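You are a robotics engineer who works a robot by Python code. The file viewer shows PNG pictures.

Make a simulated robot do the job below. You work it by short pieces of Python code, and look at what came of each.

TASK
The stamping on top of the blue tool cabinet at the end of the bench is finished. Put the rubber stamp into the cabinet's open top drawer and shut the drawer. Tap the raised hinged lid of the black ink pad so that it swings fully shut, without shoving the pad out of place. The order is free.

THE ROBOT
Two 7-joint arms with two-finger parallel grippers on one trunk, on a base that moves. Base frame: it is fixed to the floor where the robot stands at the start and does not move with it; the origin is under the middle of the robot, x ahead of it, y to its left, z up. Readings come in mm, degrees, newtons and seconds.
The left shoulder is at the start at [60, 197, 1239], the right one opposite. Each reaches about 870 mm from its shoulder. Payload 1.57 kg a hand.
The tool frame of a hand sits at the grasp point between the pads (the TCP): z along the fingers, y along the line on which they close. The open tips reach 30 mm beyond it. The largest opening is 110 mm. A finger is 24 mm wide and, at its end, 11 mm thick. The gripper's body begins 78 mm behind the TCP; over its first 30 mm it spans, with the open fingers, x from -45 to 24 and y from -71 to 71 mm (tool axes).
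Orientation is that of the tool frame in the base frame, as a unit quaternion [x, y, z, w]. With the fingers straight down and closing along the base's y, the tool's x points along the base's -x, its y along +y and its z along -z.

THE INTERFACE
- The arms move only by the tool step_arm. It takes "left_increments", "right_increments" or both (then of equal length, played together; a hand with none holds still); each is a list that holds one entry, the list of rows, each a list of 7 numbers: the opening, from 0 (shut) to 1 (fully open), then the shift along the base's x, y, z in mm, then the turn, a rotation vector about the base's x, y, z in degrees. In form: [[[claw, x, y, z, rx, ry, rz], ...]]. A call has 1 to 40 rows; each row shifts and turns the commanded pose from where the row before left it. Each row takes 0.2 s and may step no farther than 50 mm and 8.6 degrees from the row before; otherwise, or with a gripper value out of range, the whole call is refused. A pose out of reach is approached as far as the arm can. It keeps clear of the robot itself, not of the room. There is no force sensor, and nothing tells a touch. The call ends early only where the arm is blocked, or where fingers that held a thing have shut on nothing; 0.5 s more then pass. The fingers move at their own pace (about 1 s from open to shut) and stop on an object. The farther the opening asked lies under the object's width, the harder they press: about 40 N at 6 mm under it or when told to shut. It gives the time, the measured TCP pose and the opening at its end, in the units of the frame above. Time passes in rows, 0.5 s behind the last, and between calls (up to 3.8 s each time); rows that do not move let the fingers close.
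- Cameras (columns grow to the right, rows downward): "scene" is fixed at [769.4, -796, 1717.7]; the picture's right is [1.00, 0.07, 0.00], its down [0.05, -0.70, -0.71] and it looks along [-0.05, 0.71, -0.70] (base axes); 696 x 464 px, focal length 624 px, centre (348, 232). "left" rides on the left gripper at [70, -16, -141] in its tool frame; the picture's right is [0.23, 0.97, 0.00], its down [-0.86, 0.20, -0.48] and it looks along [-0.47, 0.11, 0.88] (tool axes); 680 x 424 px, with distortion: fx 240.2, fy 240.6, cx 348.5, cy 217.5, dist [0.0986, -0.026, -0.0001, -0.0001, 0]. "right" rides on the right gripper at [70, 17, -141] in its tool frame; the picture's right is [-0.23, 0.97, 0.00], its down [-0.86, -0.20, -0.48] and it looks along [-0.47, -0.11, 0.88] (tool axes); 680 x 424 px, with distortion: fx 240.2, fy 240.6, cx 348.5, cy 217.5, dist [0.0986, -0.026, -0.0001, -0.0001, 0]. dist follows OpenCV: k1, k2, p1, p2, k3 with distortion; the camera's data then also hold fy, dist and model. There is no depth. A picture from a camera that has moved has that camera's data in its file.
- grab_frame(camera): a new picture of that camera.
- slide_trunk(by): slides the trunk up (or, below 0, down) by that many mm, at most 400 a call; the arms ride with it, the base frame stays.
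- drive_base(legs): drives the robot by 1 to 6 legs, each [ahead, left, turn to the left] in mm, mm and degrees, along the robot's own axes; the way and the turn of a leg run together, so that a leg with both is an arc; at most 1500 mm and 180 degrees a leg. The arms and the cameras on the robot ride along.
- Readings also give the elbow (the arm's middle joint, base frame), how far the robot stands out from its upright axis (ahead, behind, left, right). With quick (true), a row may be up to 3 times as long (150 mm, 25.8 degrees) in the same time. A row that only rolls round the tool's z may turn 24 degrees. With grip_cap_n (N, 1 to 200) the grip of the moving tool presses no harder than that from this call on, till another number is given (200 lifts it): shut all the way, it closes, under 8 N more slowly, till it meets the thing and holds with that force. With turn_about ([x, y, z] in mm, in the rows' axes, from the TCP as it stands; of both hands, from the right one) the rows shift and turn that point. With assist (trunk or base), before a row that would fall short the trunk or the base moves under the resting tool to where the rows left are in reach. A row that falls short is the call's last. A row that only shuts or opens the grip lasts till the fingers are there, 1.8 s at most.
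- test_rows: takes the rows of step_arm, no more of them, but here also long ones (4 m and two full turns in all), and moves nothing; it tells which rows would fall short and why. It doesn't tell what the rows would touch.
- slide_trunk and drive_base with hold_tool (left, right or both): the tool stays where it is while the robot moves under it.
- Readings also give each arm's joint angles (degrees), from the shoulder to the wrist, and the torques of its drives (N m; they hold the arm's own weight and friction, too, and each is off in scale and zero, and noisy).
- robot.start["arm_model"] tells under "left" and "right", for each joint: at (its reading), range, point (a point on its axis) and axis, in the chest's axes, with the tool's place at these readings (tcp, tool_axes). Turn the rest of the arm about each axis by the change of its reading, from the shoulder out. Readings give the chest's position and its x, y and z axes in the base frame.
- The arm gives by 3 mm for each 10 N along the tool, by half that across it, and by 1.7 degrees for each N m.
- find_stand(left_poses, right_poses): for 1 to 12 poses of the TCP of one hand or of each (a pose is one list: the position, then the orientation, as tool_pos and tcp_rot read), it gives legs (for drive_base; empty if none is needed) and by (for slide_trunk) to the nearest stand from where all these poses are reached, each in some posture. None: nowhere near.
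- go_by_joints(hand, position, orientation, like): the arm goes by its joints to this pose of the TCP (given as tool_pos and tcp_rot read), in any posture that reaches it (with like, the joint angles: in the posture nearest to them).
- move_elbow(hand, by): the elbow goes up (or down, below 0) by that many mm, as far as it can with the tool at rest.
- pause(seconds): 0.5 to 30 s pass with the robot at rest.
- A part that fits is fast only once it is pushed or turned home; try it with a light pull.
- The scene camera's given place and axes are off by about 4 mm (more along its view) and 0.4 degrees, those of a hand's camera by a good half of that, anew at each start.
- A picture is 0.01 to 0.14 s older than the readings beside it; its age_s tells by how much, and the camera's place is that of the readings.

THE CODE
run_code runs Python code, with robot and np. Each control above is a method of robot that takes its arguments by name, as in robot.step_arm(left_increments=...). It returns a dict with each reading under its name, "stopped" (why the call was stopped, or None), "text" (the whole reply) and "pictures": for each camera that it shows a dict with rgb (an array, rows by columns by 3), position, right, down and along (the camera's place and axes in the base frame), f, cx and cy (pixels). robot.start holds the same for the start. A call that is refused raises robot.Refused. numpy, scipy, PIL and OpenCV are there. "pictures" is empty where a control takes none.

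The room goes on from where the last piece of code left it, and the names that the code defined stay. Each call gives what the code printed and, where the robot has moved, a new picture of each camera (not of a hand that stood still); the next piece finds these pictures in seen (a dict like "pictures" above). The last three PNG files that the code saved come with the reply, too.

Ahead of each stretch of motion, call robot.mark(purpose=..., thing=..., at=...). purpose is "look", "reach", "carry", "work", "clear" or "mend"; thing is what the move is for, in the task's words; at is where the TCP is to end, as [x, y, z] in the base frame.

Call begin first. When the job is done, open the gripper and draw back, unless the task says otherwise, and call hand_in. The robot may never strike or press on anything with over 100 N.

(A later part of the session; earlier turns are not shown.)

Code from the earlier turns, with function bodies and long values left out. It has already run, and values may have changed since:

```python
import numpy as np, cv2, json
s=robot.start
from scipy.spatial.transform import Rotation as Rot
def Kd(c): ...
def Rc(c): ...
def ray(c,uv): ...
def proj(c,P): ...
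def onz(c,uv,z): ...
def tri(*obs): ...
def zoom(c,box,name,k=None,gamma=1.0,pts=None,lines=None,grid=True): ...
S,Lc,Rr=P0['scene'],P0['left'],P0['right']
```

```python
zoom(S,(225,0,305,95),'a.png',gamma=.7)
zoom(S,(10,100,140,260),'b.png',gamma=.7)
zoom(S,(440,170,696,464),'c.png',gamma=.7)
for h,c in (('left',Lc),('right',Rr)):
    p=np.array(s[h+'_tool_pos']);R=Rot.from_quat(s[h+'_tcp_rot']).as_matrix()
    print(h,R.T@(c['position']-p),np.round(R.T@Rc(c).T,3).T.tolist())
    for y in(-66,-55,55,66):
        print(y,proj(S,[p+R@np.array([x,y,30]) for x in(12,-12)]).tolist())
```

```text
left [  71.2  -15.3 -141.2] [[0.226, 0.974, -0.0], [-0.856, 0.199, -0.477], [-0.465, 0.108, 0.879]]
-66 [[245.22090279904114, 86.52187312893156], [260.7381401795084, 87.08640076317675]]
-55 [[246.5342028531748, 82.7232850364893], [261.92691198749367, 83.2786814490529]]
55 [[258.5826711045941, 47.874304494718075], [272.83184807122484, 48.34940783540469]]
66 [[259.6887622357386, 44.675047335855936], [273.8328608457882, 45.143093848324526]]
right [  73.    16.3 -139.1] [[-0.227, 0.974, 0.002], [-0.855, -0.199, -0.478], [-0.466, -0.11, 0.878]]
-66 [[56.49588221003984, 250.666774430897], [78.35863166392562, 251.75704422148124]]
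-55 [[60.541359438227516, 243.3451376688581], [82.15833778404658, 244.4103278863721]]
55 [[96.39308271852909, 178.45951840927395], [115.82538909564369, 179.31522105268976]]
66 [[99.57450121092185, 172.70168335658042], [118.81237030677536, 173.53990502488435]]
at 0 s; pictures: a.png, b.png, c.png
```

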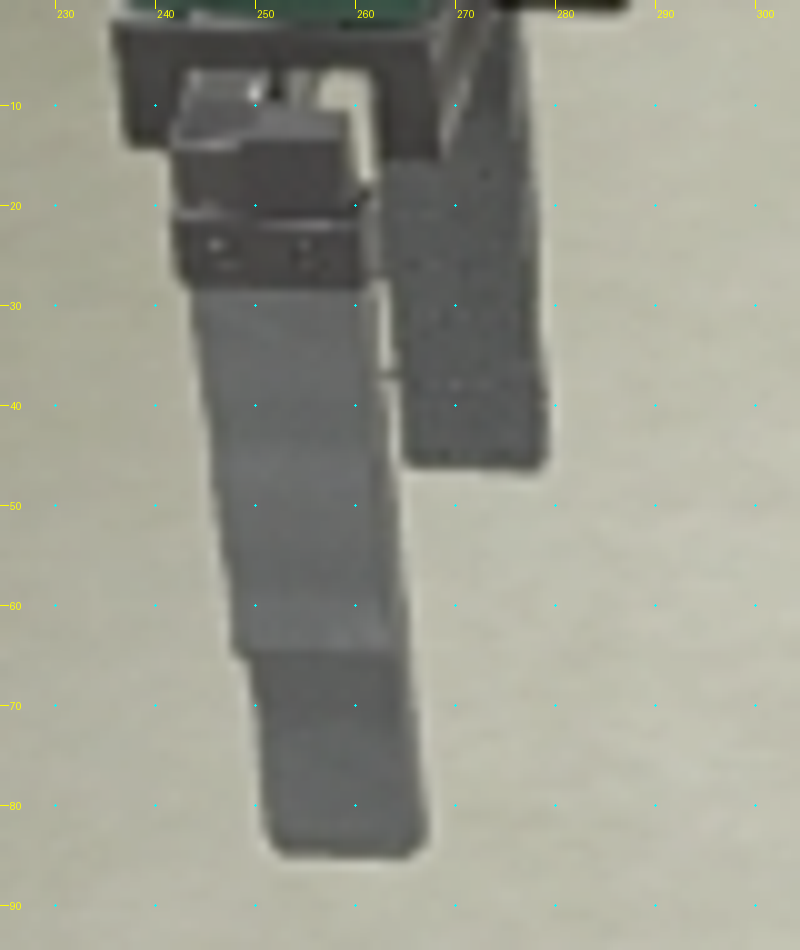

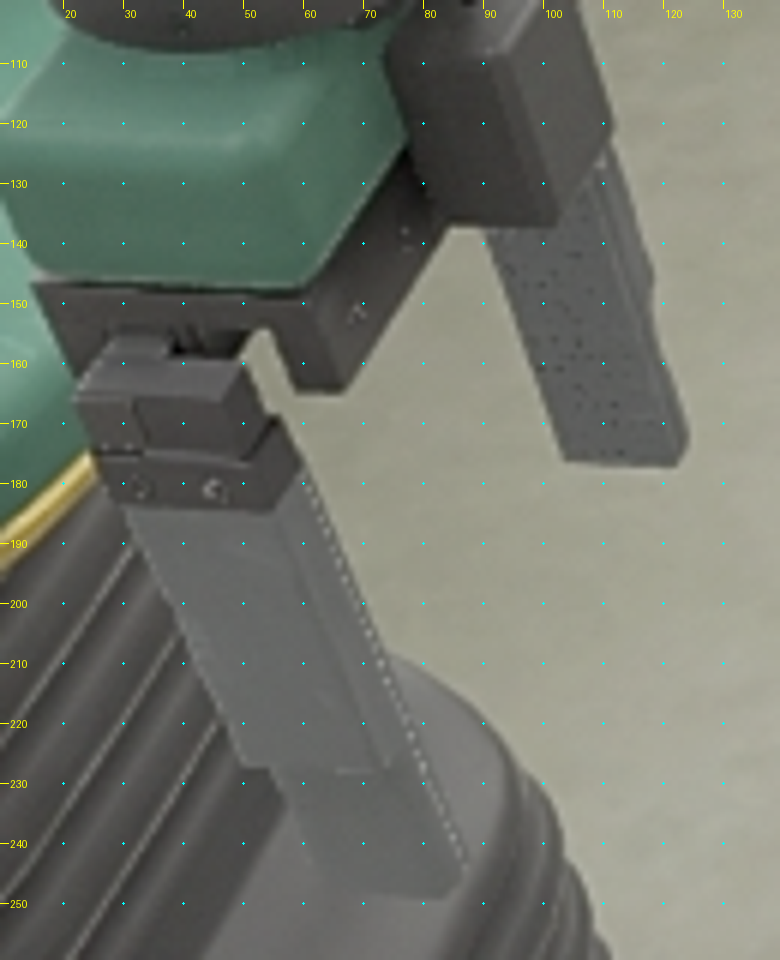

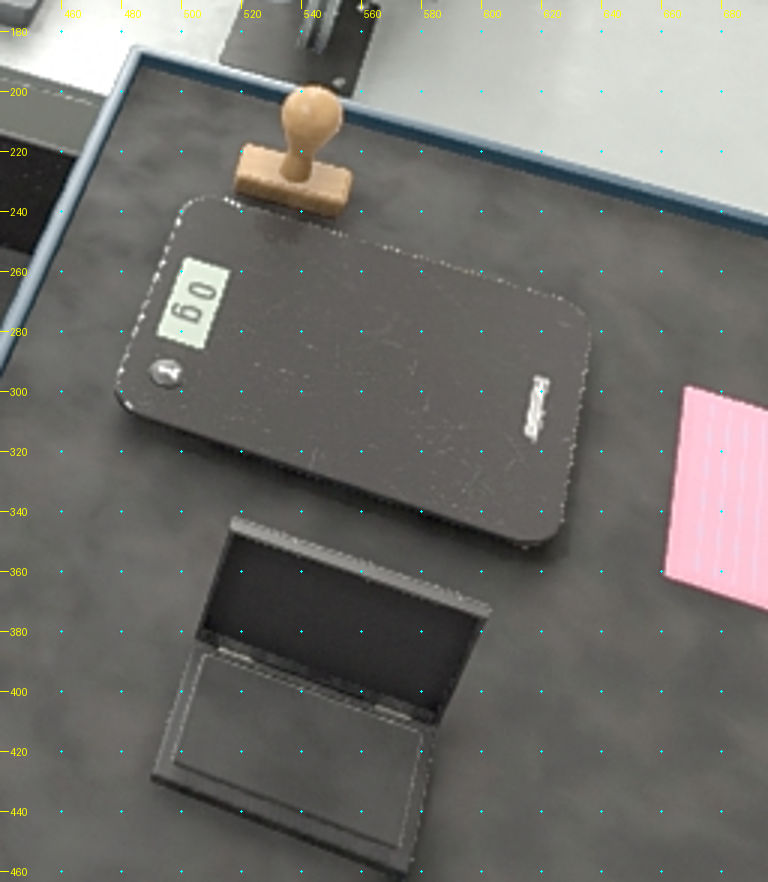

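```python
from scipy.optimize import least_squares
def adj(c,d):
    c2=dict(c); R=Rc(c)
    c2['position']=np.array(c['position'])+R.T@d[:3]
    R2=Rot.from_rotvec(np.radians(d[3:6])).as_matrix()@R
    c2['right'],c2['down'],c2['along']=R2
    return c2
CAM={'S':(S,0),'L':(Lc,1),'R':(Rr,2)}
OBS={
'hfar':[('S',(335.3,175.2)),('L',(368.3,190.7)),('R',(593.7,189.5))],
'hnear':[('S',(157.7,420)),('R',(305,160.7))],
'ffo':[('S',(356,172)),('L',(368.3,210)),('R',(596,207))],
'ffi':[('S',(362,173.8)),('L',(364.6,215.3)),('R',(591.5,213.8))],
'fno':[('S',(168,444)),('R',(293.2,176.3))],
'fni':[('S',(176.5,447.5)),('R',(293,183.2))],
'spot':[('S',(302.6,418.3)),('L',(160,115.8)),('R',(363.3,205.4))],
'spot2':[('S',(357,280.3)),('L',(297.8,178.2))],
'spot3':[('L',(91.8,92)),('R',(320.6,210))],
'tb':[('S',(365.4,375.5)),('L',(172,173.2)),('R',(389,243))],
'tb2':[('L',(79.6,154)),('R',(330,254.3))],
'felt1':[('S',(497,423)),('L',(70.6,260.2))],
'felt2':[('S',(572.8,452)),('L',(64.6,291))]}
def tp(r,h,v): return np.array(r[h+'_tool_pos'])+Rot.from_quat(r[h+'_tcp_rot']).apply(v)
KNOWN=[('S',tp(s,'left',[0,-66,30]),(259,85.2)),('S',tp(s,'left',[0,55,30]),(272,46.5)),
       ('S',tp(s,'right',[0,-66,30]),(73.8,248.8)),('S',tp(s,'right',[0,55,30]),(113,176.9))]
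LEVEL=[('hfar','hnear'),('ffo','fno'),('ffi','fni'),('ffo','ffi'),('spot','spot2'),('spot','spot3'),('felt1','felt2')]
def bundle():
    names=list(OBS)
    x0=np.concatenate([np.zeros(18)]+[tri(*[(CAM[k][0],uv) for k,uv in OBS[n]])[0] for n in names])
    def f(x):
        D=x[:18].reshape(3,6);P=dict(zip(names,x[18:].reshape(-1,3)))
        C={k:adj(c,D[i]) for k,(c,i) in CAM.items()}
        r=[D[0]/[4,4,7,.4,.4,.4],D[1]/[2.5,2.5,3,.25,.25,.25],D[2]/[2.5,2.5,3,.25,.25,.25]]
        for n in names:
            for k,uv in OBS[n]: r.append((proj(C[k],P[n])[0]-uv)/.5)
        for k,p,uv in KNOWN: r.append((proj(C[k],p)[0]-uv)/1.)
        r.append([(P[a][2]-P[b][2])/.7 for a,b in LEVEL])
        return np.concatenate(r)
    o=least_squares(f,x0)
    print('cost',o.cost,len(o.fun)-len(x0)); 
    return o.x[:18].reshape(3,6),dict(zip(names,o.x[18:].reshape(-1,3)))
D,PT=bundle()
print(np.round(D,2).tolist())
for k,v in PT.items(): print(k,v)
S2,L2,R2=adj(S,D[0]),adj(Lc,D[1]),adj(Rr,D[2])
w=PT['ffo']-PT['fno']+PT['ffi']-PT['fni']+PT['hfar']-PT['hnear'];w[2]=0;w/=np.linalg.norm(w);n=np.array([w[1],-w[0],0]);Z=np.array([0,0,1.])
print('yaw',np.degrees(np.arctan2(n[1],n[0])))
M=np.array([n,w,Z]); cab=lambda p:M@np.array(p); base=lambda q:M.T@np.array(q,float)
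for k,v in PT.items(): print(k,cab(v))
for z in(955,960,965,970,975):
    print(z,'rim S',cab(onz(S2,(484.5,185.5),z)),cab(onz(S2,(369,437),z)),'rim L',cab(onz(L2,(60,195),z)),cab(onz(L2,(120,218.5),z)))
```

```text
cost 4.570176021976671 38
[[-1.92, -0.62, 0.29, 0.14, 0.38, 0.31], [-0.12, 0.81, -0.75, 0.04, 0.04, 0.04], [0.09, -0.68, -0.95, -0.14, -0.02, -0.13]]
hfar [667.9 161.5 926.2]
hnear [ 471.5 -385.5  926.3]
ffo [708.9 172.2 928.4]
ffi [722.4 167.1 928.6]
fno [ 496.2 -419.5  928.2]
fni [ 509.3 -424.1  928.8]
spot [ 655.7 -297.7  797.1]
spot2 [724.    1.9 797.1]
spot3 [ 642.3 -418.2  797.2]
tb [ 753.1 -250.1  859.2]
tb2 [ 753.7 -416.6  859. ]
felt1 [ 929.5 -379.5  971.1]
felt2 [1020.6 -412.3  971.1]
yaw -19.782928401663167
hfar [573.9 378.  926.2]
hnear [ 574.1 -203.2  926.3]
ffo [608.7 402.  928.4]
ffi [623.2 401.7 928.6]
fno [ 608.8 -226.8  928.2]
fni [ 622.8 -226.6  928.8]
spot [717.7 -58.2 797.1]
spot2 [680.6 246.9 797.1]
spot3 [ 746.  -176.1  797.2]
tb [793.3  19.6 859.2]
tb2 [ 850.2 -136.9  859. ]
felt1 [1003.1  -42.5  971.1]
felt2 [1099.9  -42.5  971.1]
955 rim S [858.7 434.1 955. ] [ 855.8 -120.6  955. ] rim L [873.8 -85.  955. ] [871.    6.6 955. ]
960 rim S [859.6 428.  960. ] [ 856.7 -123.   960. ] rim L [868.7 -81.1 960. ] [865.9   9.4 960. ]
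965 rim S [860.4 422.  965. ] [ 857.6 -125.4  965. ] rim L [863.6 -77.3 965. ] [860.8  12.2 965. ]
970 rim S [861.3 416.  970. ] [ 858.5 -127.8  970. ] rim L [858.4 -73.4 970. ] [855.7  15.  970. ]
975 rim S [862.2 409.9 975. ] [ 859.4 -130.2  975. ] rim L [853.3 -69.5 975. ] [850.7  17.8 975. ]
at 0 s; pictures: none, as the robot has not moved
```

```python
def onplane(c,uv,ax,val):
    o,v=ray(c,uv);o=cab(o);v=cab(v);return o+v*(val-o[ax])/v[ax]
oz=lambda uv,z,c=S2:onplane(c,uv,2,z)
a=oz((486.5,187.3),968);print('rim inner top',a,'bottom',onplane(S2,(487,191.5),1,a[1]))
a=oz((580,213.3),968);print('rim inner top',a,'bottom',onplane(S2,(579,216.8),1,a[1]))
for z in (973,977):
    Q=np.array([oz(p,z) for p in[(521.5,217),(557.3,226),(554.5,237),(517.5,227.8)]]);print(Q,Q.mean(0))
    vc=Q.mean(0)[1]
    print('knob',onplane(S2,(543.6,208),1,vc),onplane(S2,(533.4,208),1,vc),onplane(S2,(553.8,208),1,vc),'bottom',onplane(S2,(552,242.5),1,Q[2,1]),'neck',onplane(S2,(535.7,220),1,vc),onplane(S2,(544.4,221),1,vc))
print('pad case',[oz(p,967) for p in[(490.5,427),(575.5,460),(585.5,412),(504.5,384)]])
print('felt',[oz(p,971) for p in[(497,423),(572.8,452),(580.3,413.5),(507.6,387.7)]])
print('hinge',[oz(p,969) for p in[(512.5,386),(523,389.5),(565,405),(576,409)]])
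for u in (996,998,1000): print('lid left',[onplane(S2,p,0,u) for p in[(504.7,382),(516,346),(517.3,341.5)]])
for u in (1103,1105,1107): print('lid right',[onplane(S2,p,0,u) for p in[(585.5,411),(602.3,375.5),(603.7,371.3)]])
print('scale',[oz(p,975) for p in[(500,240),(478,298),(618,351),(636,280),(550,247),(550,331)]])
print('card',[oz(p,957) for p in[(668,299),(661,361)]])
print('marker',[oz(p,805) for p in[(404,252),(381,301)]])
print('tape',[oz(p,797) for p in[(363,404),(354,393)]])
print('drawer corner', onplane(S2,(361,191),0,624),oz((361,227.5),797))
```

```text
rim inner top [865.7 414.9 968. ] bottom [868.1 414.9 958.6]
rim inner top [1034.7  413.4  968. ] bottom [1035.1  413.4  959.7]
[[ 943.1  356.2  973. ]
 [1004.3  358.9  973. ]
 [1005.   330.1  973. ]
 [ 943.   326.7  973. ]] [973.8 343.  973. ]
knob [ 974.5  343.  1017. ] [ 958.7  343.  1011.1] [ 990.   343.  1022.8] bottom [1004.   330.1  959.3] neck [967.7 343.  986.8] [981.8 343.  990. ]
[[ 943.4  351.7  977. ]
 [1004.2  354.4  977. ]
 [1005.   325.7  977. ]
 [ 943.3  322.3  977. ]] [973.9 338.5 977. ]
knob [ 974.6  338.5 1020.8] [ 958.9  338.5 1014.9] [ 990.   338.5 1026.5] bottom [1003.9  325.7  963.4] neck [967.8 338.5 990.8] [981.8 338.5 993.9]
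pad case [array([996.8, -49. , 967. ]), array([1105.4,  -49.3,  967. ]), array([1106.1,   23.4,  967. ]), array([997.7,  21.3, 967. ])]
felt [array([1003.1,  -42.4,  971. ]), array([1099.9,  -42.4,  971. ]), array([1099.6,   15.6,  971. ]), array([1003. ,   14.6,  971. ])]
hinge [array([1008.5,   21.3,  969. ]), array([1022.8,   21.8,  969. ]), array([1079.2,   21.4,  969. ]), array([1093.6,   21.3,  969. ])]
lid left [array([ 996. ,  -83.2, 1124.6]), array([ 996. ,  -51.8, 1150.8]), array([ 996. ,  -37. , 1140.1])]
lid left [array([998. ,  92.5, 867.5]), array([998. , 137.6, 905.1]), array([998. , 158.9, 889.7])]
lid left [array([1000. ,  268.3,  610.3]), array([1000. ,  327. ,  659.3]), array([1000. ,  354.7,  639.2])]
lid right [array([1103. ,   12. ,  985.8]), array([1103. ,   20. , 1057.8]), array([1103. ,   23.6, 1062. ])]
lid right [array([1105. ,   21. ,  972.7]), array([1105. ,   29.1, 1046. ]), array([1105. ,   32.8, 1050.2])]
lid right [array([1107. ,   30. ,  959.5]), array([1107. ,   38.2, 1034.2]), array([1107. ,   41.9, 1038.5])]
scale [array([923.2, 283.6, 975. ]), array([923.7, 147.3, 975. ]), array([1131.5,  134.3,  975. ]), array([1140.3,  284. ,  975. ]), array([1002.7,  301.3,  975. ]), array([1036.6,  130. ,  975. ])]
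card [array([1193.9,  282. ,  957. ]), array([1193.4,  156.8,  957. ])]
marker [array([739.5, 348. , 805. ]), array([744.5, 211.7, 805. ])]
tape [array([796.4,   5. , 797. ]), array([774.7,  17.6, 797. ])]
drawer corner [624.  394.1 890. ] [629.2 385.2 797. ]
at 0 s; pictures: none, as the robot has not moved
```

```python
def ony(c,uv,y):
    o,v=ray(c,uv); return o+v*(y-o[1])/v[1]
for uv in [(25,175),(73,209),(95,230),(110,262),(122,287),(150,305),(168,345),(172,370),(160,410)]:
    print(uv,[ony(S2,uv,y) for y in(-60,0,60)])
print('wheel L',onz(L2,(392,35),70),onz(R2,(455,30),70),'wheel R',onz(R2,(358,60),70))
p=tri((S2,(302,152)),(L2,(476,148)));print('bench corner',p,cab(p[0]))
p=tri((R2,(491,101)),(L2,(405,125)));print('bench foot',p,cab(p[0]))
print('bench edge',cab(onz(S2,(470,201),850)))
print('knee',[onz(R2,(415,27),z) for z in (500,600,700)])
p=tri((S2,(547,105)),(R2,(663,353)));print('press top',p,cab(p[0]))
def Rtool(yaw,tilt,roll=0):
    # yaw in cab frame, tilt: fingers lean forward from straight down
    return Rot.from_euler('z',yaw+np.degrees(np.arctan2(n[1],n[0])),degrees=True)*Rot.from_euler('y',-tilt,degrees=True)*Rot.from_quat([0,1,0,0])*Rot.from_euler('z',roll,degrees=True)
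pose=lambda q,R:list(map(float,base(q)))+list(map(float,R.as_quat()))
for t in(0,20,30,40):
    r=robot.find_stand(left_poses=[pose((974,343,1012),Rtool(0,t)),pose((974,343,1100),Rtool(0,t)),pose((770,130,852),Rtool(0,t))])
    print(t,r['text'])
```

```text
(25, 175) [array([ 191. ,  -60. , 1079.3]), array([ 144. ,   -0. , 1027.2]), array([ 96.9,  60. , 975.1])]
(73, 209) [array([ 247.8,  -60. , 1009.2]), array([205.4,   0. , 951.4]), array([163. ,  60. , 893.5])]
(95, 230) [array([271.7, -60. , 961.5]), array([231.3,   0. , 899.8]), array([190.8,  60. , 838.1])]
(110, 262) [array([275.9, -60. , 880.1]), array([235.8,   0. , 811.8]), array([195.7,  60. , 743.4])]
(122, 287) [array([280. , -60. , 810.3]), array([240.3,   0. , 736.3]), array([200.5,  60. , 662.2])]
(150, 305) [array([322.9, -60. , 760. ]), array([286.6,   0. , 681.8]), array([250.3,  60. , 603.7])]
(168, 345) [array([331.1, -60. , 627. ]), array([295.5,   0. , 538.1]), array([259.9,  60. , 449.1])]
(172, 370) [array([320.3, -60. , 531.2]), array([283.8,   0. , 434.4]), array([247.3,  60. , 337.6])]
(160, 410) [array([253.8, -60. , 349.2]), array([211.9,   0. , 237.5]), array([170. ,  60. , 125.9])]
wheel L [290.2 221.2  70. ] [286.9 215.3  70. ] wheel R [ 286.4 -207.5   70. ]
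bench corner (array([562. , 400.9, 794.5]), [[-0.9, 0.4], [0.1, 1.1]]) [393.2 567.5 794.5]
bench foot (array([614.8, 414.8,   2.1]), [[0.1, -0.2], [-0.1, 0.1]]) [438.2 598.4   2.1]
bench edge [826.1 500.3 850. ]
knee [array([276.3, -52.8, 500. ]), array([286.1, -77.1, 600. ]), array([ 295.8, -101.4,  700. ])]
press top (array([1086.5,  311.2, 1015.2]), [[0.1, -1.1], [-1.4, -0.7]]) [ 917.   660.6 1015.2]
0 legs: [[450.0, 75.0, 0.0], [0.0, 0.0, -30.0]]
by: 0.0
20 legs: [[375.0, -75.0, 0.0], [0.0, 0.0, -15.0]]
by: 0.0
30 legs: [[375.0, -75.0, 0.0]]
by: 0.0
40 legs: [[375.0, 0.0, 0.0]]
by: 0.0
at 0 s; pictures: scene
```

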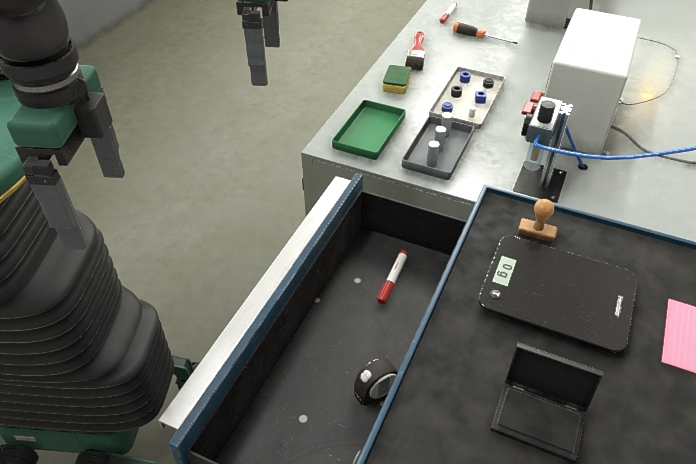

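```python
robot.mark(purpose="reach",thing="rubber stamp",at=[float(x) for x in base((842,200,1236))])
r=robot.drive_base(legs=[[288,57,-20]])
print(r['text'])
xy=r['robot x, y, heading'];print(cab([xy[0],xy[1],0]),cab(r['left_tool_pos']),cab(r['right_tool_pos']))
```

```text
t: 2.5
left_tool_pos: [858.2, -96.5, 1237.2]
left_tcp_rot: [0.172, 0.985, 0.001, -0.002]
left_finger_gap: 110.2
left_joint angles: [-10.2, 34.2, 1.8, 61.3, -1.0, 84.5, 11.8]
left_joint torques: [0.13, -15.22, -0.23, -5.63, -0.04, 0.03, 0.01]
left_elbow: [587.8, 68.9, 1478.6]
right_tool_pos: [605.3, -415.1, 1263.0]
right_tcp_rot: [0.172, 0.985, 0.001, -0.001]
right_finger_gap: 109.7
right_joint angles: [9.2, 7.8, -5.0, 95.0, 0.8, 77.3, -14.3]
right_joint torques: [0.63, -9.75, 0.29, -5.82, -0.08, -0.02, 0.05]
right_elbow: [343.1, -242.1, 1540.0]
trunk travel left (down, up): [-734.0, 256.0]
robot x, y, heading: [286.8, 1.6, -19.9]
stands out: [615.0, 330.0, 298.0, 360.0]
chest position: [293.7, 4.2, 1238.3]
chest axes: [[0.9407, -0.3392, -0.0034], [0.3392, 0.9407, 0.0006], [0.003, -0.0018, 1.0]]
[269.3  98.6   0. ] [ 840.2  199.7 1237.2] [ 710.1 -185.7 1263. ]
at 2 s; pictures: scene, right, left
```

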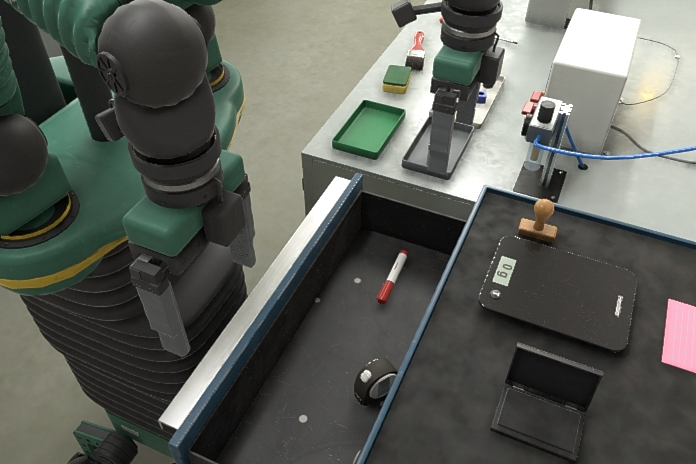

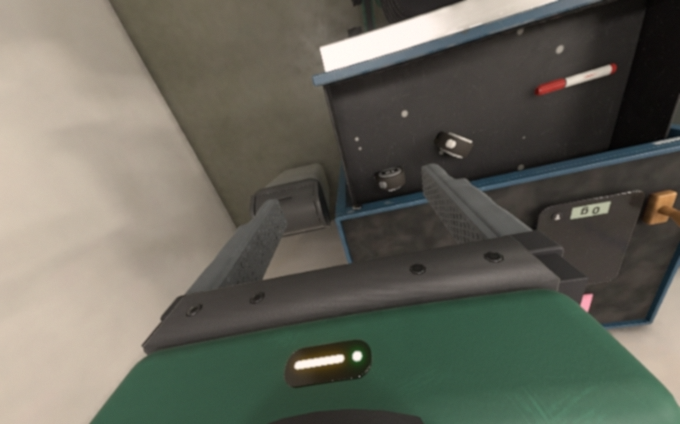

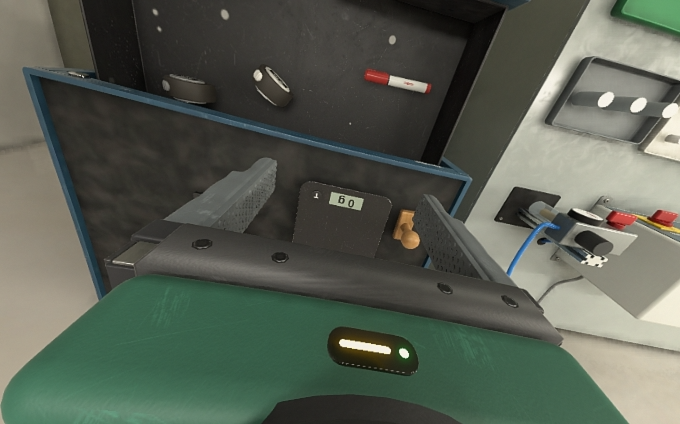

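```python
r1=r;P1=dict(seen)
L1,R1=adj(P1['left'],D[1]),adj(P1['right'],D[2])
blk=[base(q) for q in [(943.1,356.2,973),(1004.3,358.9,973),(1005,330.1,973),(943,326.7,973),(943.1,356.2,973)]]
zoom(L1,(370,150,490,270),'a.png',pts=[base((974.5,343,1017)),base((860.9,418.4,968))],lines=[blk])
zoom(R1,(590,120,680,250),'b.png',pts=[base((974.5,343,1017))],lines=[blk])
zoom(adj(P1['scene'],D[0]),(380,0,560,190),'c.png',gamma=.7,pts=[tp(r,'left',v) for v in[(12,-66,30),(-12,-66,30),(12,55,30),(-12,55,30),(70,-16,-141),(-45,0,-78)]])
print(proj(L1,[PT['spot'],PT['spot2'],PT['tb']]),proj(R1,[PT['spot'],PT['spot2'],PT['tb']]))
def blob(c,uv,rad=8):
    x,y=int(round(uv[0])),int(round(uv[1]));g=c['rgb'][max(y-rad,0):y+rad+1,x-rad:x+rad+1].astype(float).mean(2)
    t=(g.max()+np.median(g))/2;wt=np.clip((g-t)/(g.max()-t)*2+.5,0,1)
    yy,xx=np.mgrid[:g.shape[0],:g.shape[1]];return np.array([(xx*wt).sum()/wt.sum()+x-rad,(yy*wt).sum()/wt.sum()+max(y-rad,0)])
for c in(L1,R1): print([blob(c,proj(c,PT[k])[0]) for k in('spot','spot2','tb')])
```

```text
[[224.3  12.2]
 [392.   38.2]
 [257.   73.4]] [[403.  111.6]
 [556.8  47.7]
 [449.  141.9]]
[array([224.4,  14.1]), array([391.9,  39.4]), array([257.5,  75. ])]
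[array([404.2, 113.3]), array([559.3,  48.9]), array([451.1, 143.1])]
at 2 s; pictures: a.png, b.png, c.png
```

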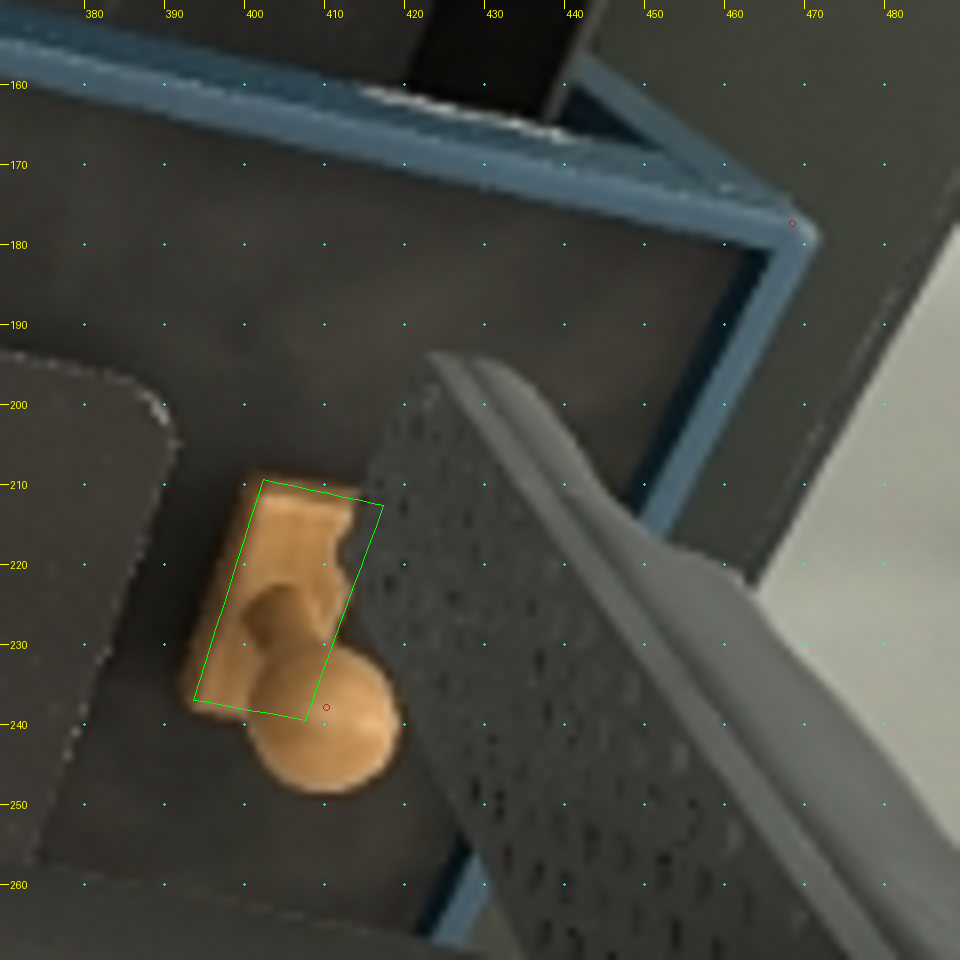

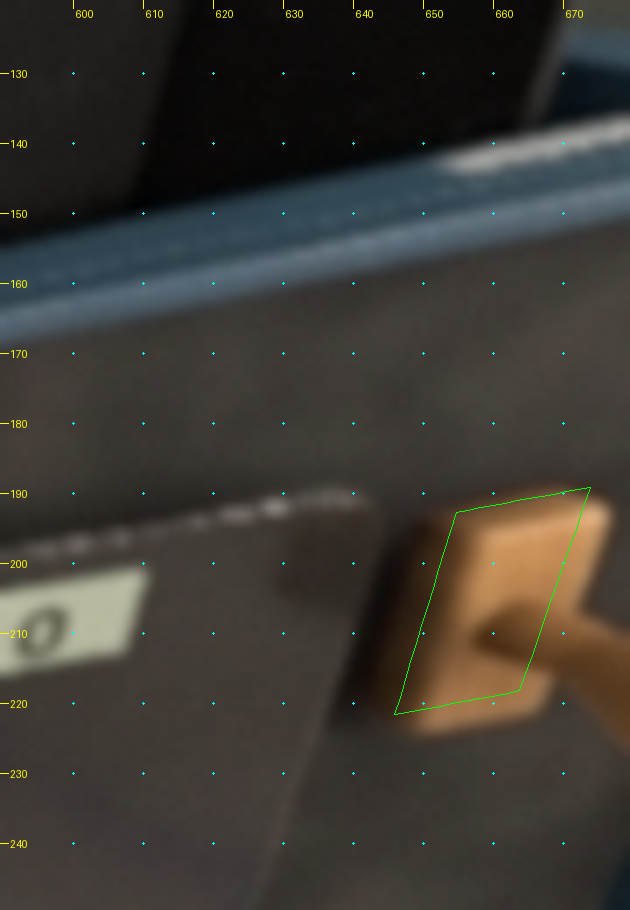

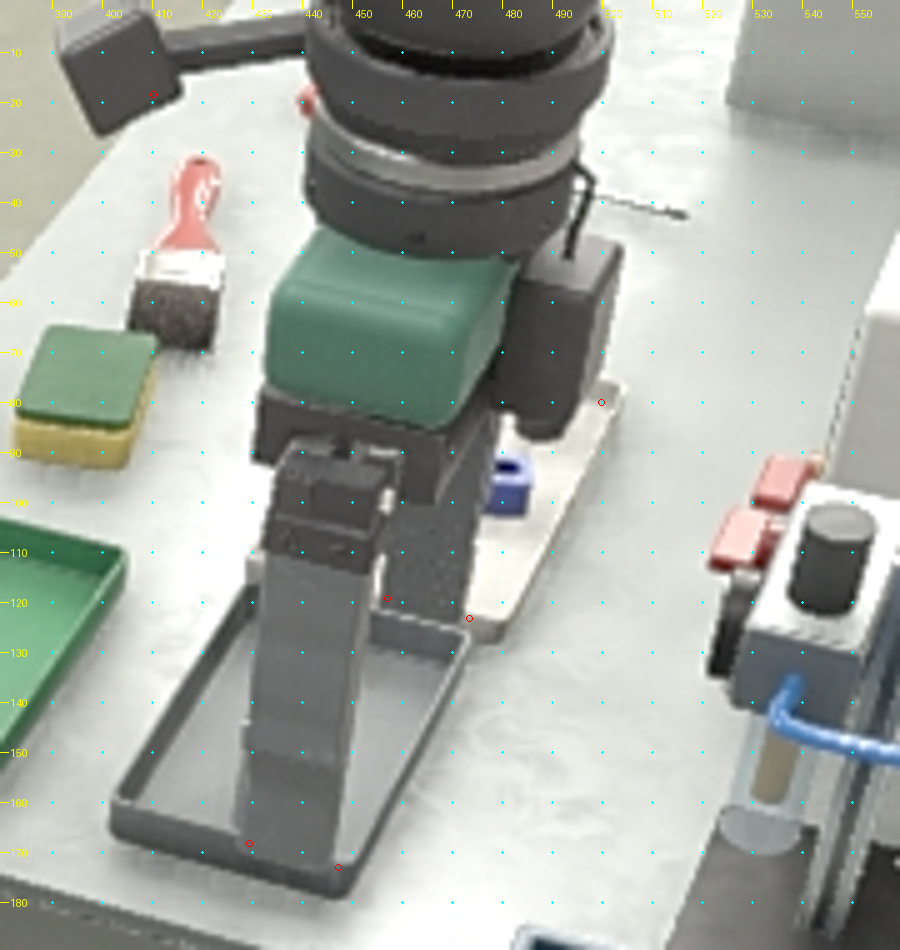

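```python
from scipy.spatial.transform import Slerp
from scipy.ndimage import gaussian_filter1d
print(onplane(L1,(410,239.2),2,1017))
def path(r,h,wps,R1=None,claw=(1,1),step=40,blend=25,rspan=(0,1),cspan=(0,1),ease=.6):
    p0=np.array(r[h+'_tool_pos']);R0=Rot.from_quat(r[h+'_tcp_rot']);R1=R0 if R1 is None else R1
    W=np.array([p0]+[base(q) for q in wps]);d=np.r_[0,np.cumsum(np.linalg.norm(np.diff(W,axis=0),axis=1))]
    ss=np.linspace(0,d[-1],max(int(d[-1]),10));Q=np.array([np.interp(ss,d,W[:,i]) for i in range(3)]).T
    if len(W)>2:
        E=np.concatenate([2*Q[0]-Q[:0:-1],Q,2*Q[-1]-Q[-2::-1]]);Q=gaussian_filter1d(E,blend,axis=0)[len(Q)-1:2*len(Q)-1]
    d=np.r_[0,np.cumsum(np.linalg.norm(np.diff(Q,axis=0),axis=1))]
    sl=Slerp([0,1],Rot.concatenate([R0,R1]))
    for N in range(1,41):
        t=np.linspace(0,1,N+1);e=(1-ease)*t+ease*(1-np.cos(np.pi*t))/2
        X=np.array([np.interp(e*d[-1],d,Q[:,i]) for i in range(3)]).T
        Rs=sl(np.clip((e-rspan[0])/(rspan[1]-rspan[0]),0,1))
        c=claw[0]+(claw[1]-claw[0])*np.clip((e-cspan[0])/(cspan[1]-cspan[0]),0,1)
        rows=np.array([[c[i+1],*(X[i+1]-X[i]),*(Rs[i+1]*Rs[i].inv()).as_rotvec(degrees=True)] for i in range(N)])
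        if np.linalg.norm(rows[:,1:4],axis=1).max()<=step and np.linalg.norm(rows[:,4:],axis=1).max()<=8: return rows.tolist()
    raise ValueError('too long')
def st(r,h):
    Rm=M@Rot.from_quat(r[h+'_tcp_rot']).as_matrix()
    print('t',r['t'],'stopped',r['stopped'],'cab',cab(r[h+'_tool_pos']),'z',np.round(Rm[:,2],3).tolist(),'y',np.round(Rm[:,1],3).tolist(),'gap',r[h+'_finger_gap'],'\nq',r[h+'_joint angles'],'tau',r[h+'_joint torques'],'trunk',r['trunk travel left (down, up)'],r['robot x, y, heading'])
RG=Rtool(0,18);ax=cab(RG.apply([0,0,1]))
knob=np.array([977,342.5,1017]);G=knob-ax*6
rows=path(r,'left',[G-ax*130,G-ax*65],RG,claw=(1,.62),step=45,rspan=(0,.85))
t=robot.test_rows(left_increments=[rows+[[.62,*base(ax*65),0,0,0]]]);print(len(rows),t['text'])
```

```text
[ 977.2  343.5 1017. ]
8 every row is in reach
at 2 s; pictures: scene
```

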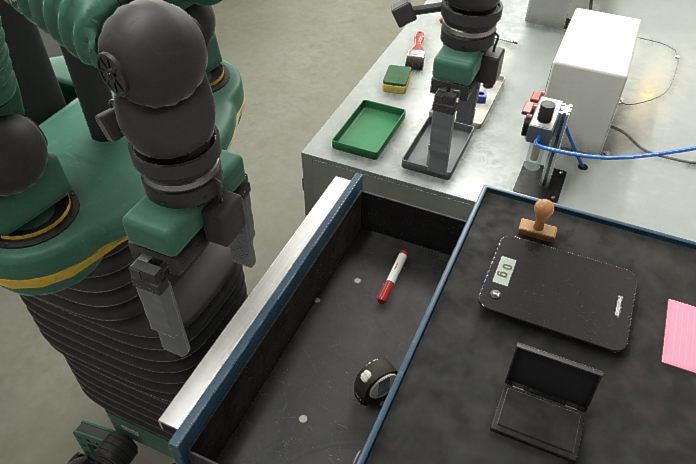

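```python
fl=lambda q:[float(x) for x in base(q)]
robot.mark(purpose="reach",thing="rubber stamp",at=fl(G))
r=robot.step_arm(left_increments=[rows]);st(r,'left')
r2=r;P2={k:robot.grab_frame(camera=k)['pictures'][k] for k in('scene','left')}
La=adj(P2['left'],D[1]);Sa=adj(P2['scene'],D[0])
tips=lambda r,h:[tp(r,h,(x,y*r[h+'_finger_gap']/2,z)) for x in(-12,12) for y in(-1,1) for z in (30,)]
zoom(La,(250,90,450,290),'a.png',pts=[base(knob)]+tips(r,'left'),lines=[[tp(r,'left',(0,0,0)),tp(r,'left',(0,0,71))]])
zoom(Sa,(460,70,620,260),'b.png',pts=[base(knob)]+tips(r,'left'),lines=[[tp(r,'left',(0,0,0)),tp(r,'left',(0,0,71))]])
```

```text
t 5.1 stopped None cab [ 949.9  343.3 1084.6] z [0.309, -0.003, -0.951] y [0.005, 1.0, -0.002] gap 68.0 
q [5.1, 47.1, 1.0, 69.3, 1.2, 45.5, -5.4] tau [-0.38, -16.99, -0.09, -6.29, 0.06, -0.39, -0.04] trunk [-734.0, 256.0] [286.8, 1.5, -19.9]
at 5 s; pictures: scene, left, a.png, b.png
```

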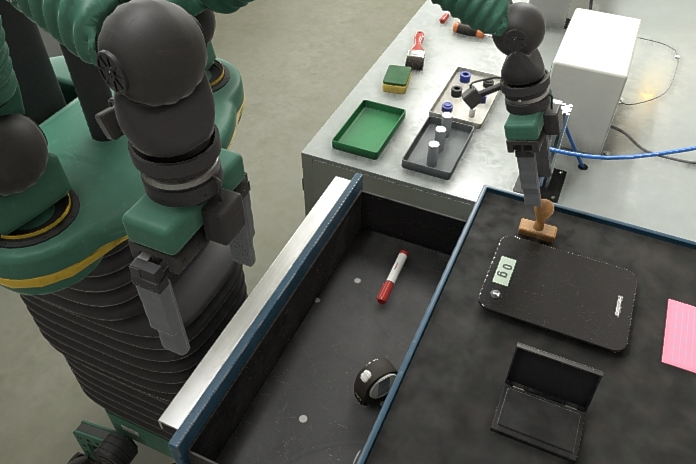

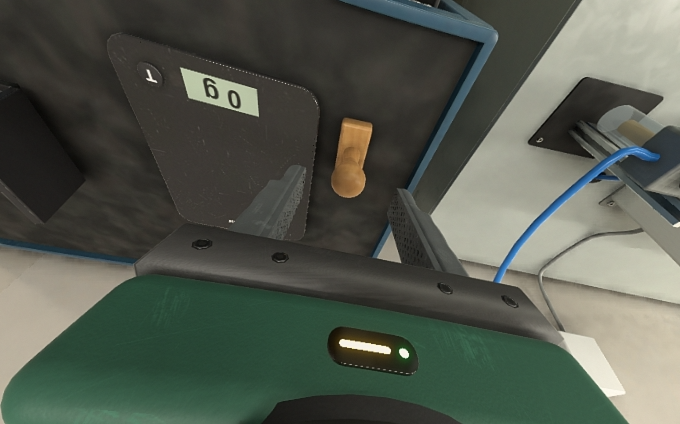

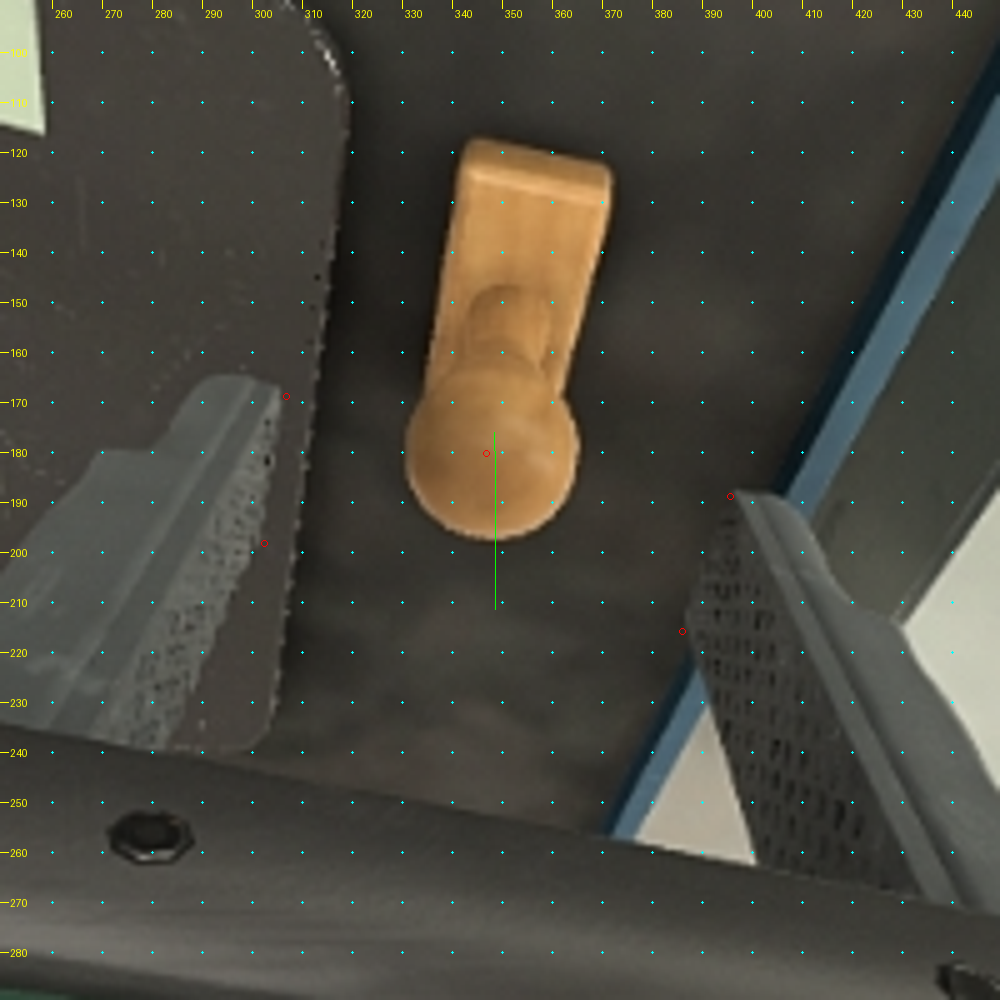

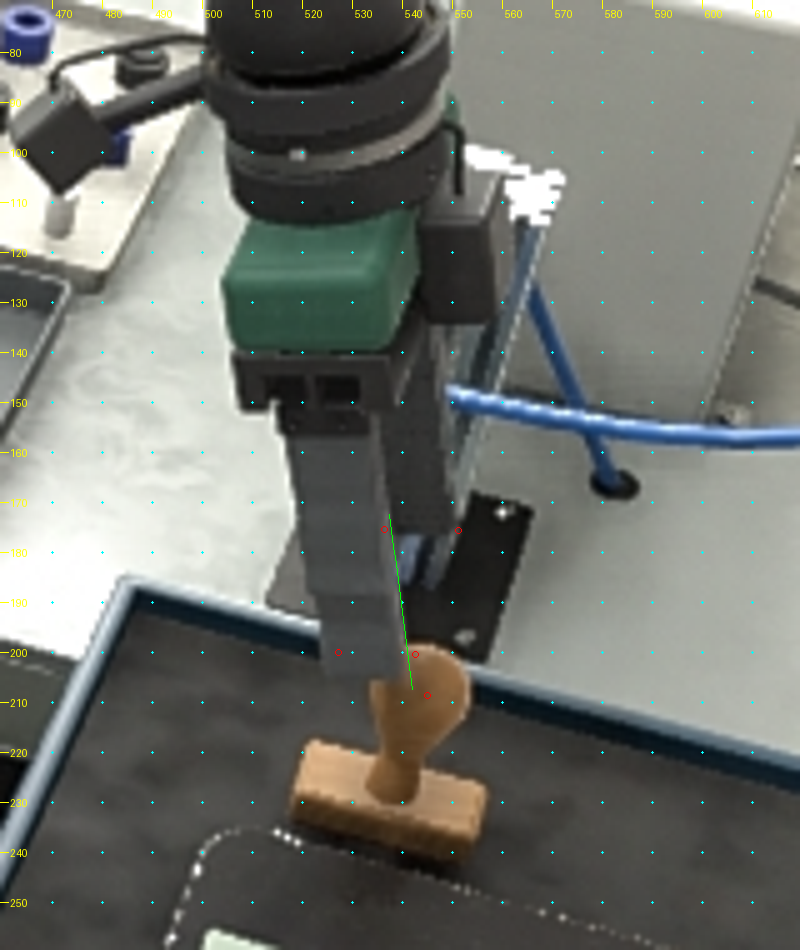

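```python
print(cab(tri((La,(348,180)),(L1,(410,239.2)))[0]),onplane(La,(348,180),2,1017))
G=np.array([977,343.3,1017])-ax*3
rows=path(r,'left',[G],RG,claw=(.62,.62),step=26)+[[.62,0,0,0,0,0,0],[0,0,0,0,0,0,0]]
robot.mark(purpose="reach",thing="rubber stamp",at=fl(G))
r=robot.step_arm(left_increments=[rows],grip_cap_n=30);st(r,'left');print(G)
r3=r;P3={k:robot.grab_frame(camera=k)['pictures'][k] for k in('scene','left')}
zoom(La,(0,60,130,240),'a.png',gamma=.55)
zoom(P3['scene'],(460,100,620,280),'b.png')
```

```text
[ 977.5  343.8 1016. ] [ 976.4  343.6 1017. ]
t 8.7 stopped None cab [ 977.5  343.4 1022.2] z [0.31, 0.006, -0.951] y [-0.004, 1.0, 0.005] gap 29.8 
q [4.3, 58.2, 0.4, 60.8, 0.9, 42.9, -4.4] tau [-0.01, -18.4, 0.01, -6.57, 0.01, -0.38, -0.08] trunk [-734.0, 256.0] [286.8, 1.6, -19.9]
[ 976.1  343.3 1019.9]
at 9 s; pictures: scene, left, a.png, b.png
```

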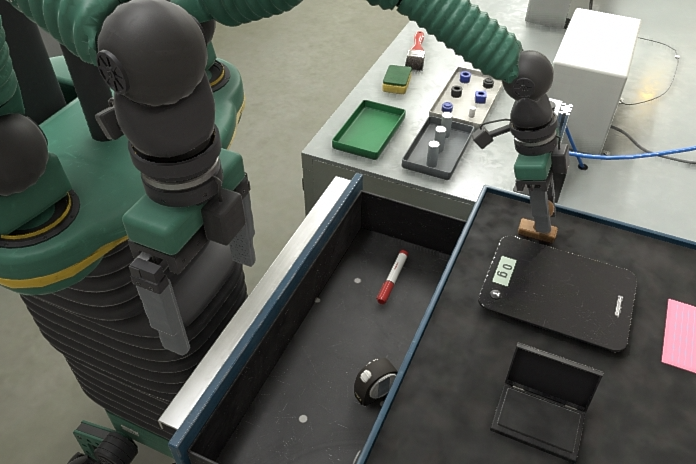

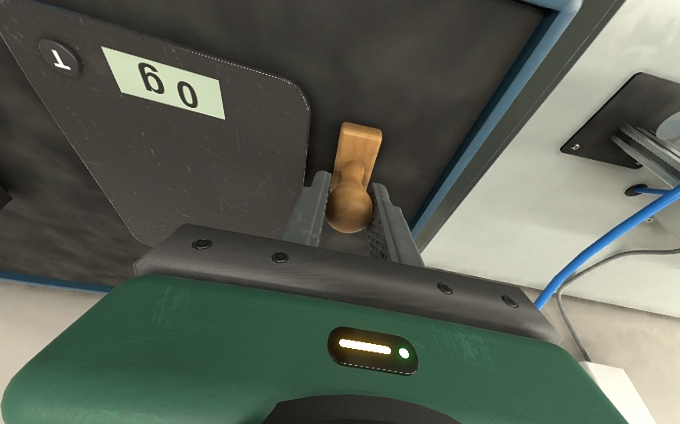

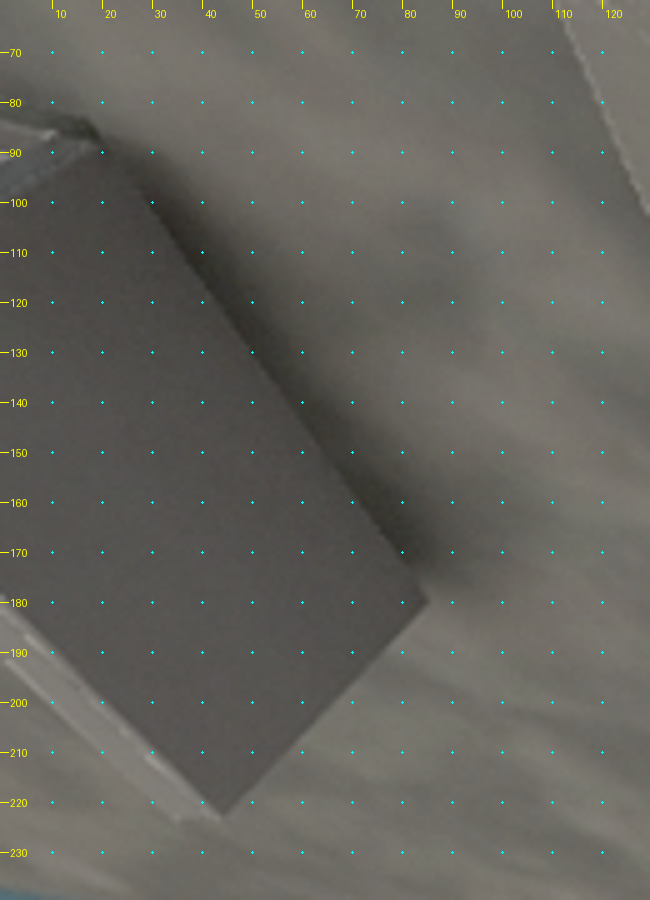

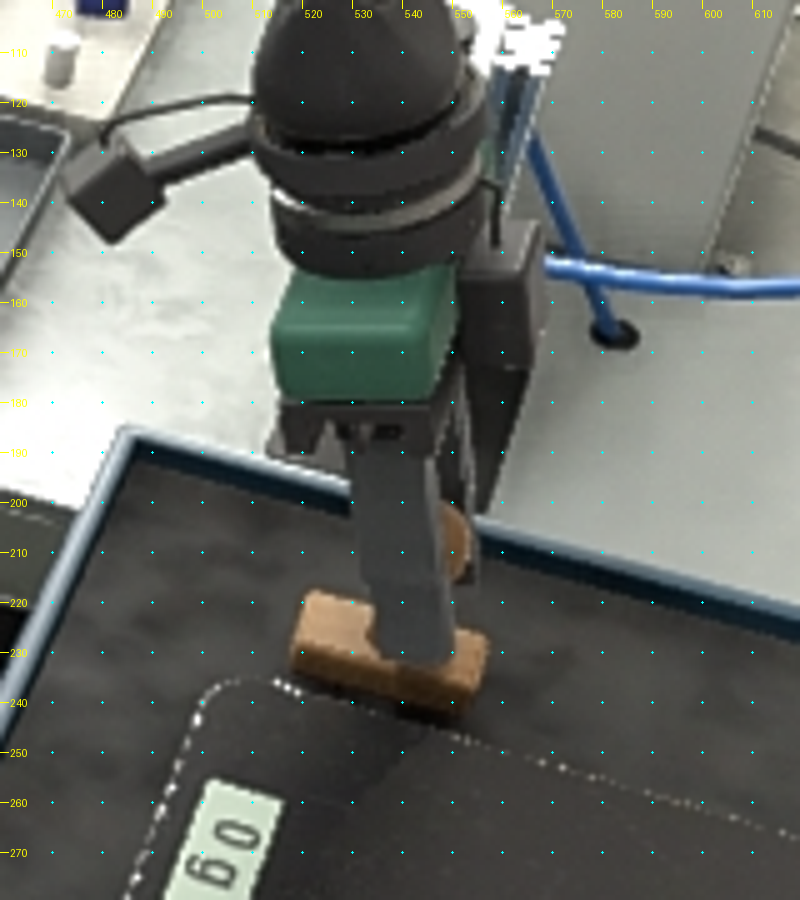

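```python
print('floor',cab(tri((L1,(224.4,14.1)),(R1,(404.2,113.3)))[0]),cab(tri((L1,(391.9,39.4)),(R1,(559.3,48.9)))[0]))
PL=np.array([787,140,862.])
rows=path(r,'left',[(972,343,1085),(787,160,1075),(787,140,960),PL+[0,0,16]],RG,claw=(0,0),step=48,blend=20)
t=robot.test_rows(left_increments=[rows+[[0,0,0,-18,0,0,0]]]);print(len(rows),t['text'])
print(np.array([cab(p) for p in np.array(r['left_tool_pos'])+np.cumsum(np.array(rows)[:,1:4],0)]))
if 'every row' in t['text']:
    robot.mark(purpose="carry",thing="rubber stamp",at=fl(PL))
    r=robot.step_arm(left_increments=[rows]);st(r,'left')
    r4=r;P4={k:robot.grab_frame(camera=k)['pictures'][k] for k in('scene','left','right')}
    dlt=np.array(r['left_tool_pos'])-r3['left_tool_pos']
    zoom(adj(P4['scene'],D[0]),(300,220,460,400),'a.png',gamma=.7,lines=[np.array(blk)+dlt])
    zoom(adj(P4['right'],D[2]),(420,10,680,190),'b.png',gamma=.7,lines=[np.array(blk)+dlt+base((3,1,0))])
```

```text
floor [721.  -56.5 801.4] [683.5 246.4 805.2]
14 every row is in reach
[[ 975.8  343.2 1040.2]
 [ 972.3  341.7 1065.2]
 [ 954.5  325.6 1082.9]
 [ 927.5  299.  1082.6]
 [ 897.2  269.  1081. ]
 [ 864.5  236.7 1079.2]
 [ 830.7  203.2 1077.4]
 [ 797.5  169.8 1072. ]
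 [ 787.1  152.8 1033.2]
 [ 787.   145.5  991.2]
 [ 787.   140.9  953.5]
 [ 787.   140.   921.4]
 [ 787.   140.   896. ]
 [ 787.   140.   878. ]]
t 12.6 stopped None cab [786.9 139.7 875.3] z [0.31, -0.006, -0.951] y [0.002, 1.0, -0.006] gap 29.8 
q [-29.2, 55.3, -7.8, 105.5, -20.1, 3.1, 45.6] tau [0.12, -15.43, -0.92, -3.5, 0.03, -0.42, -0.03] trunk [-734.0, 256.0] [286.8, 1.5, -19.9]
at 13 s; pictures: scene, left, a.png, b.png
```

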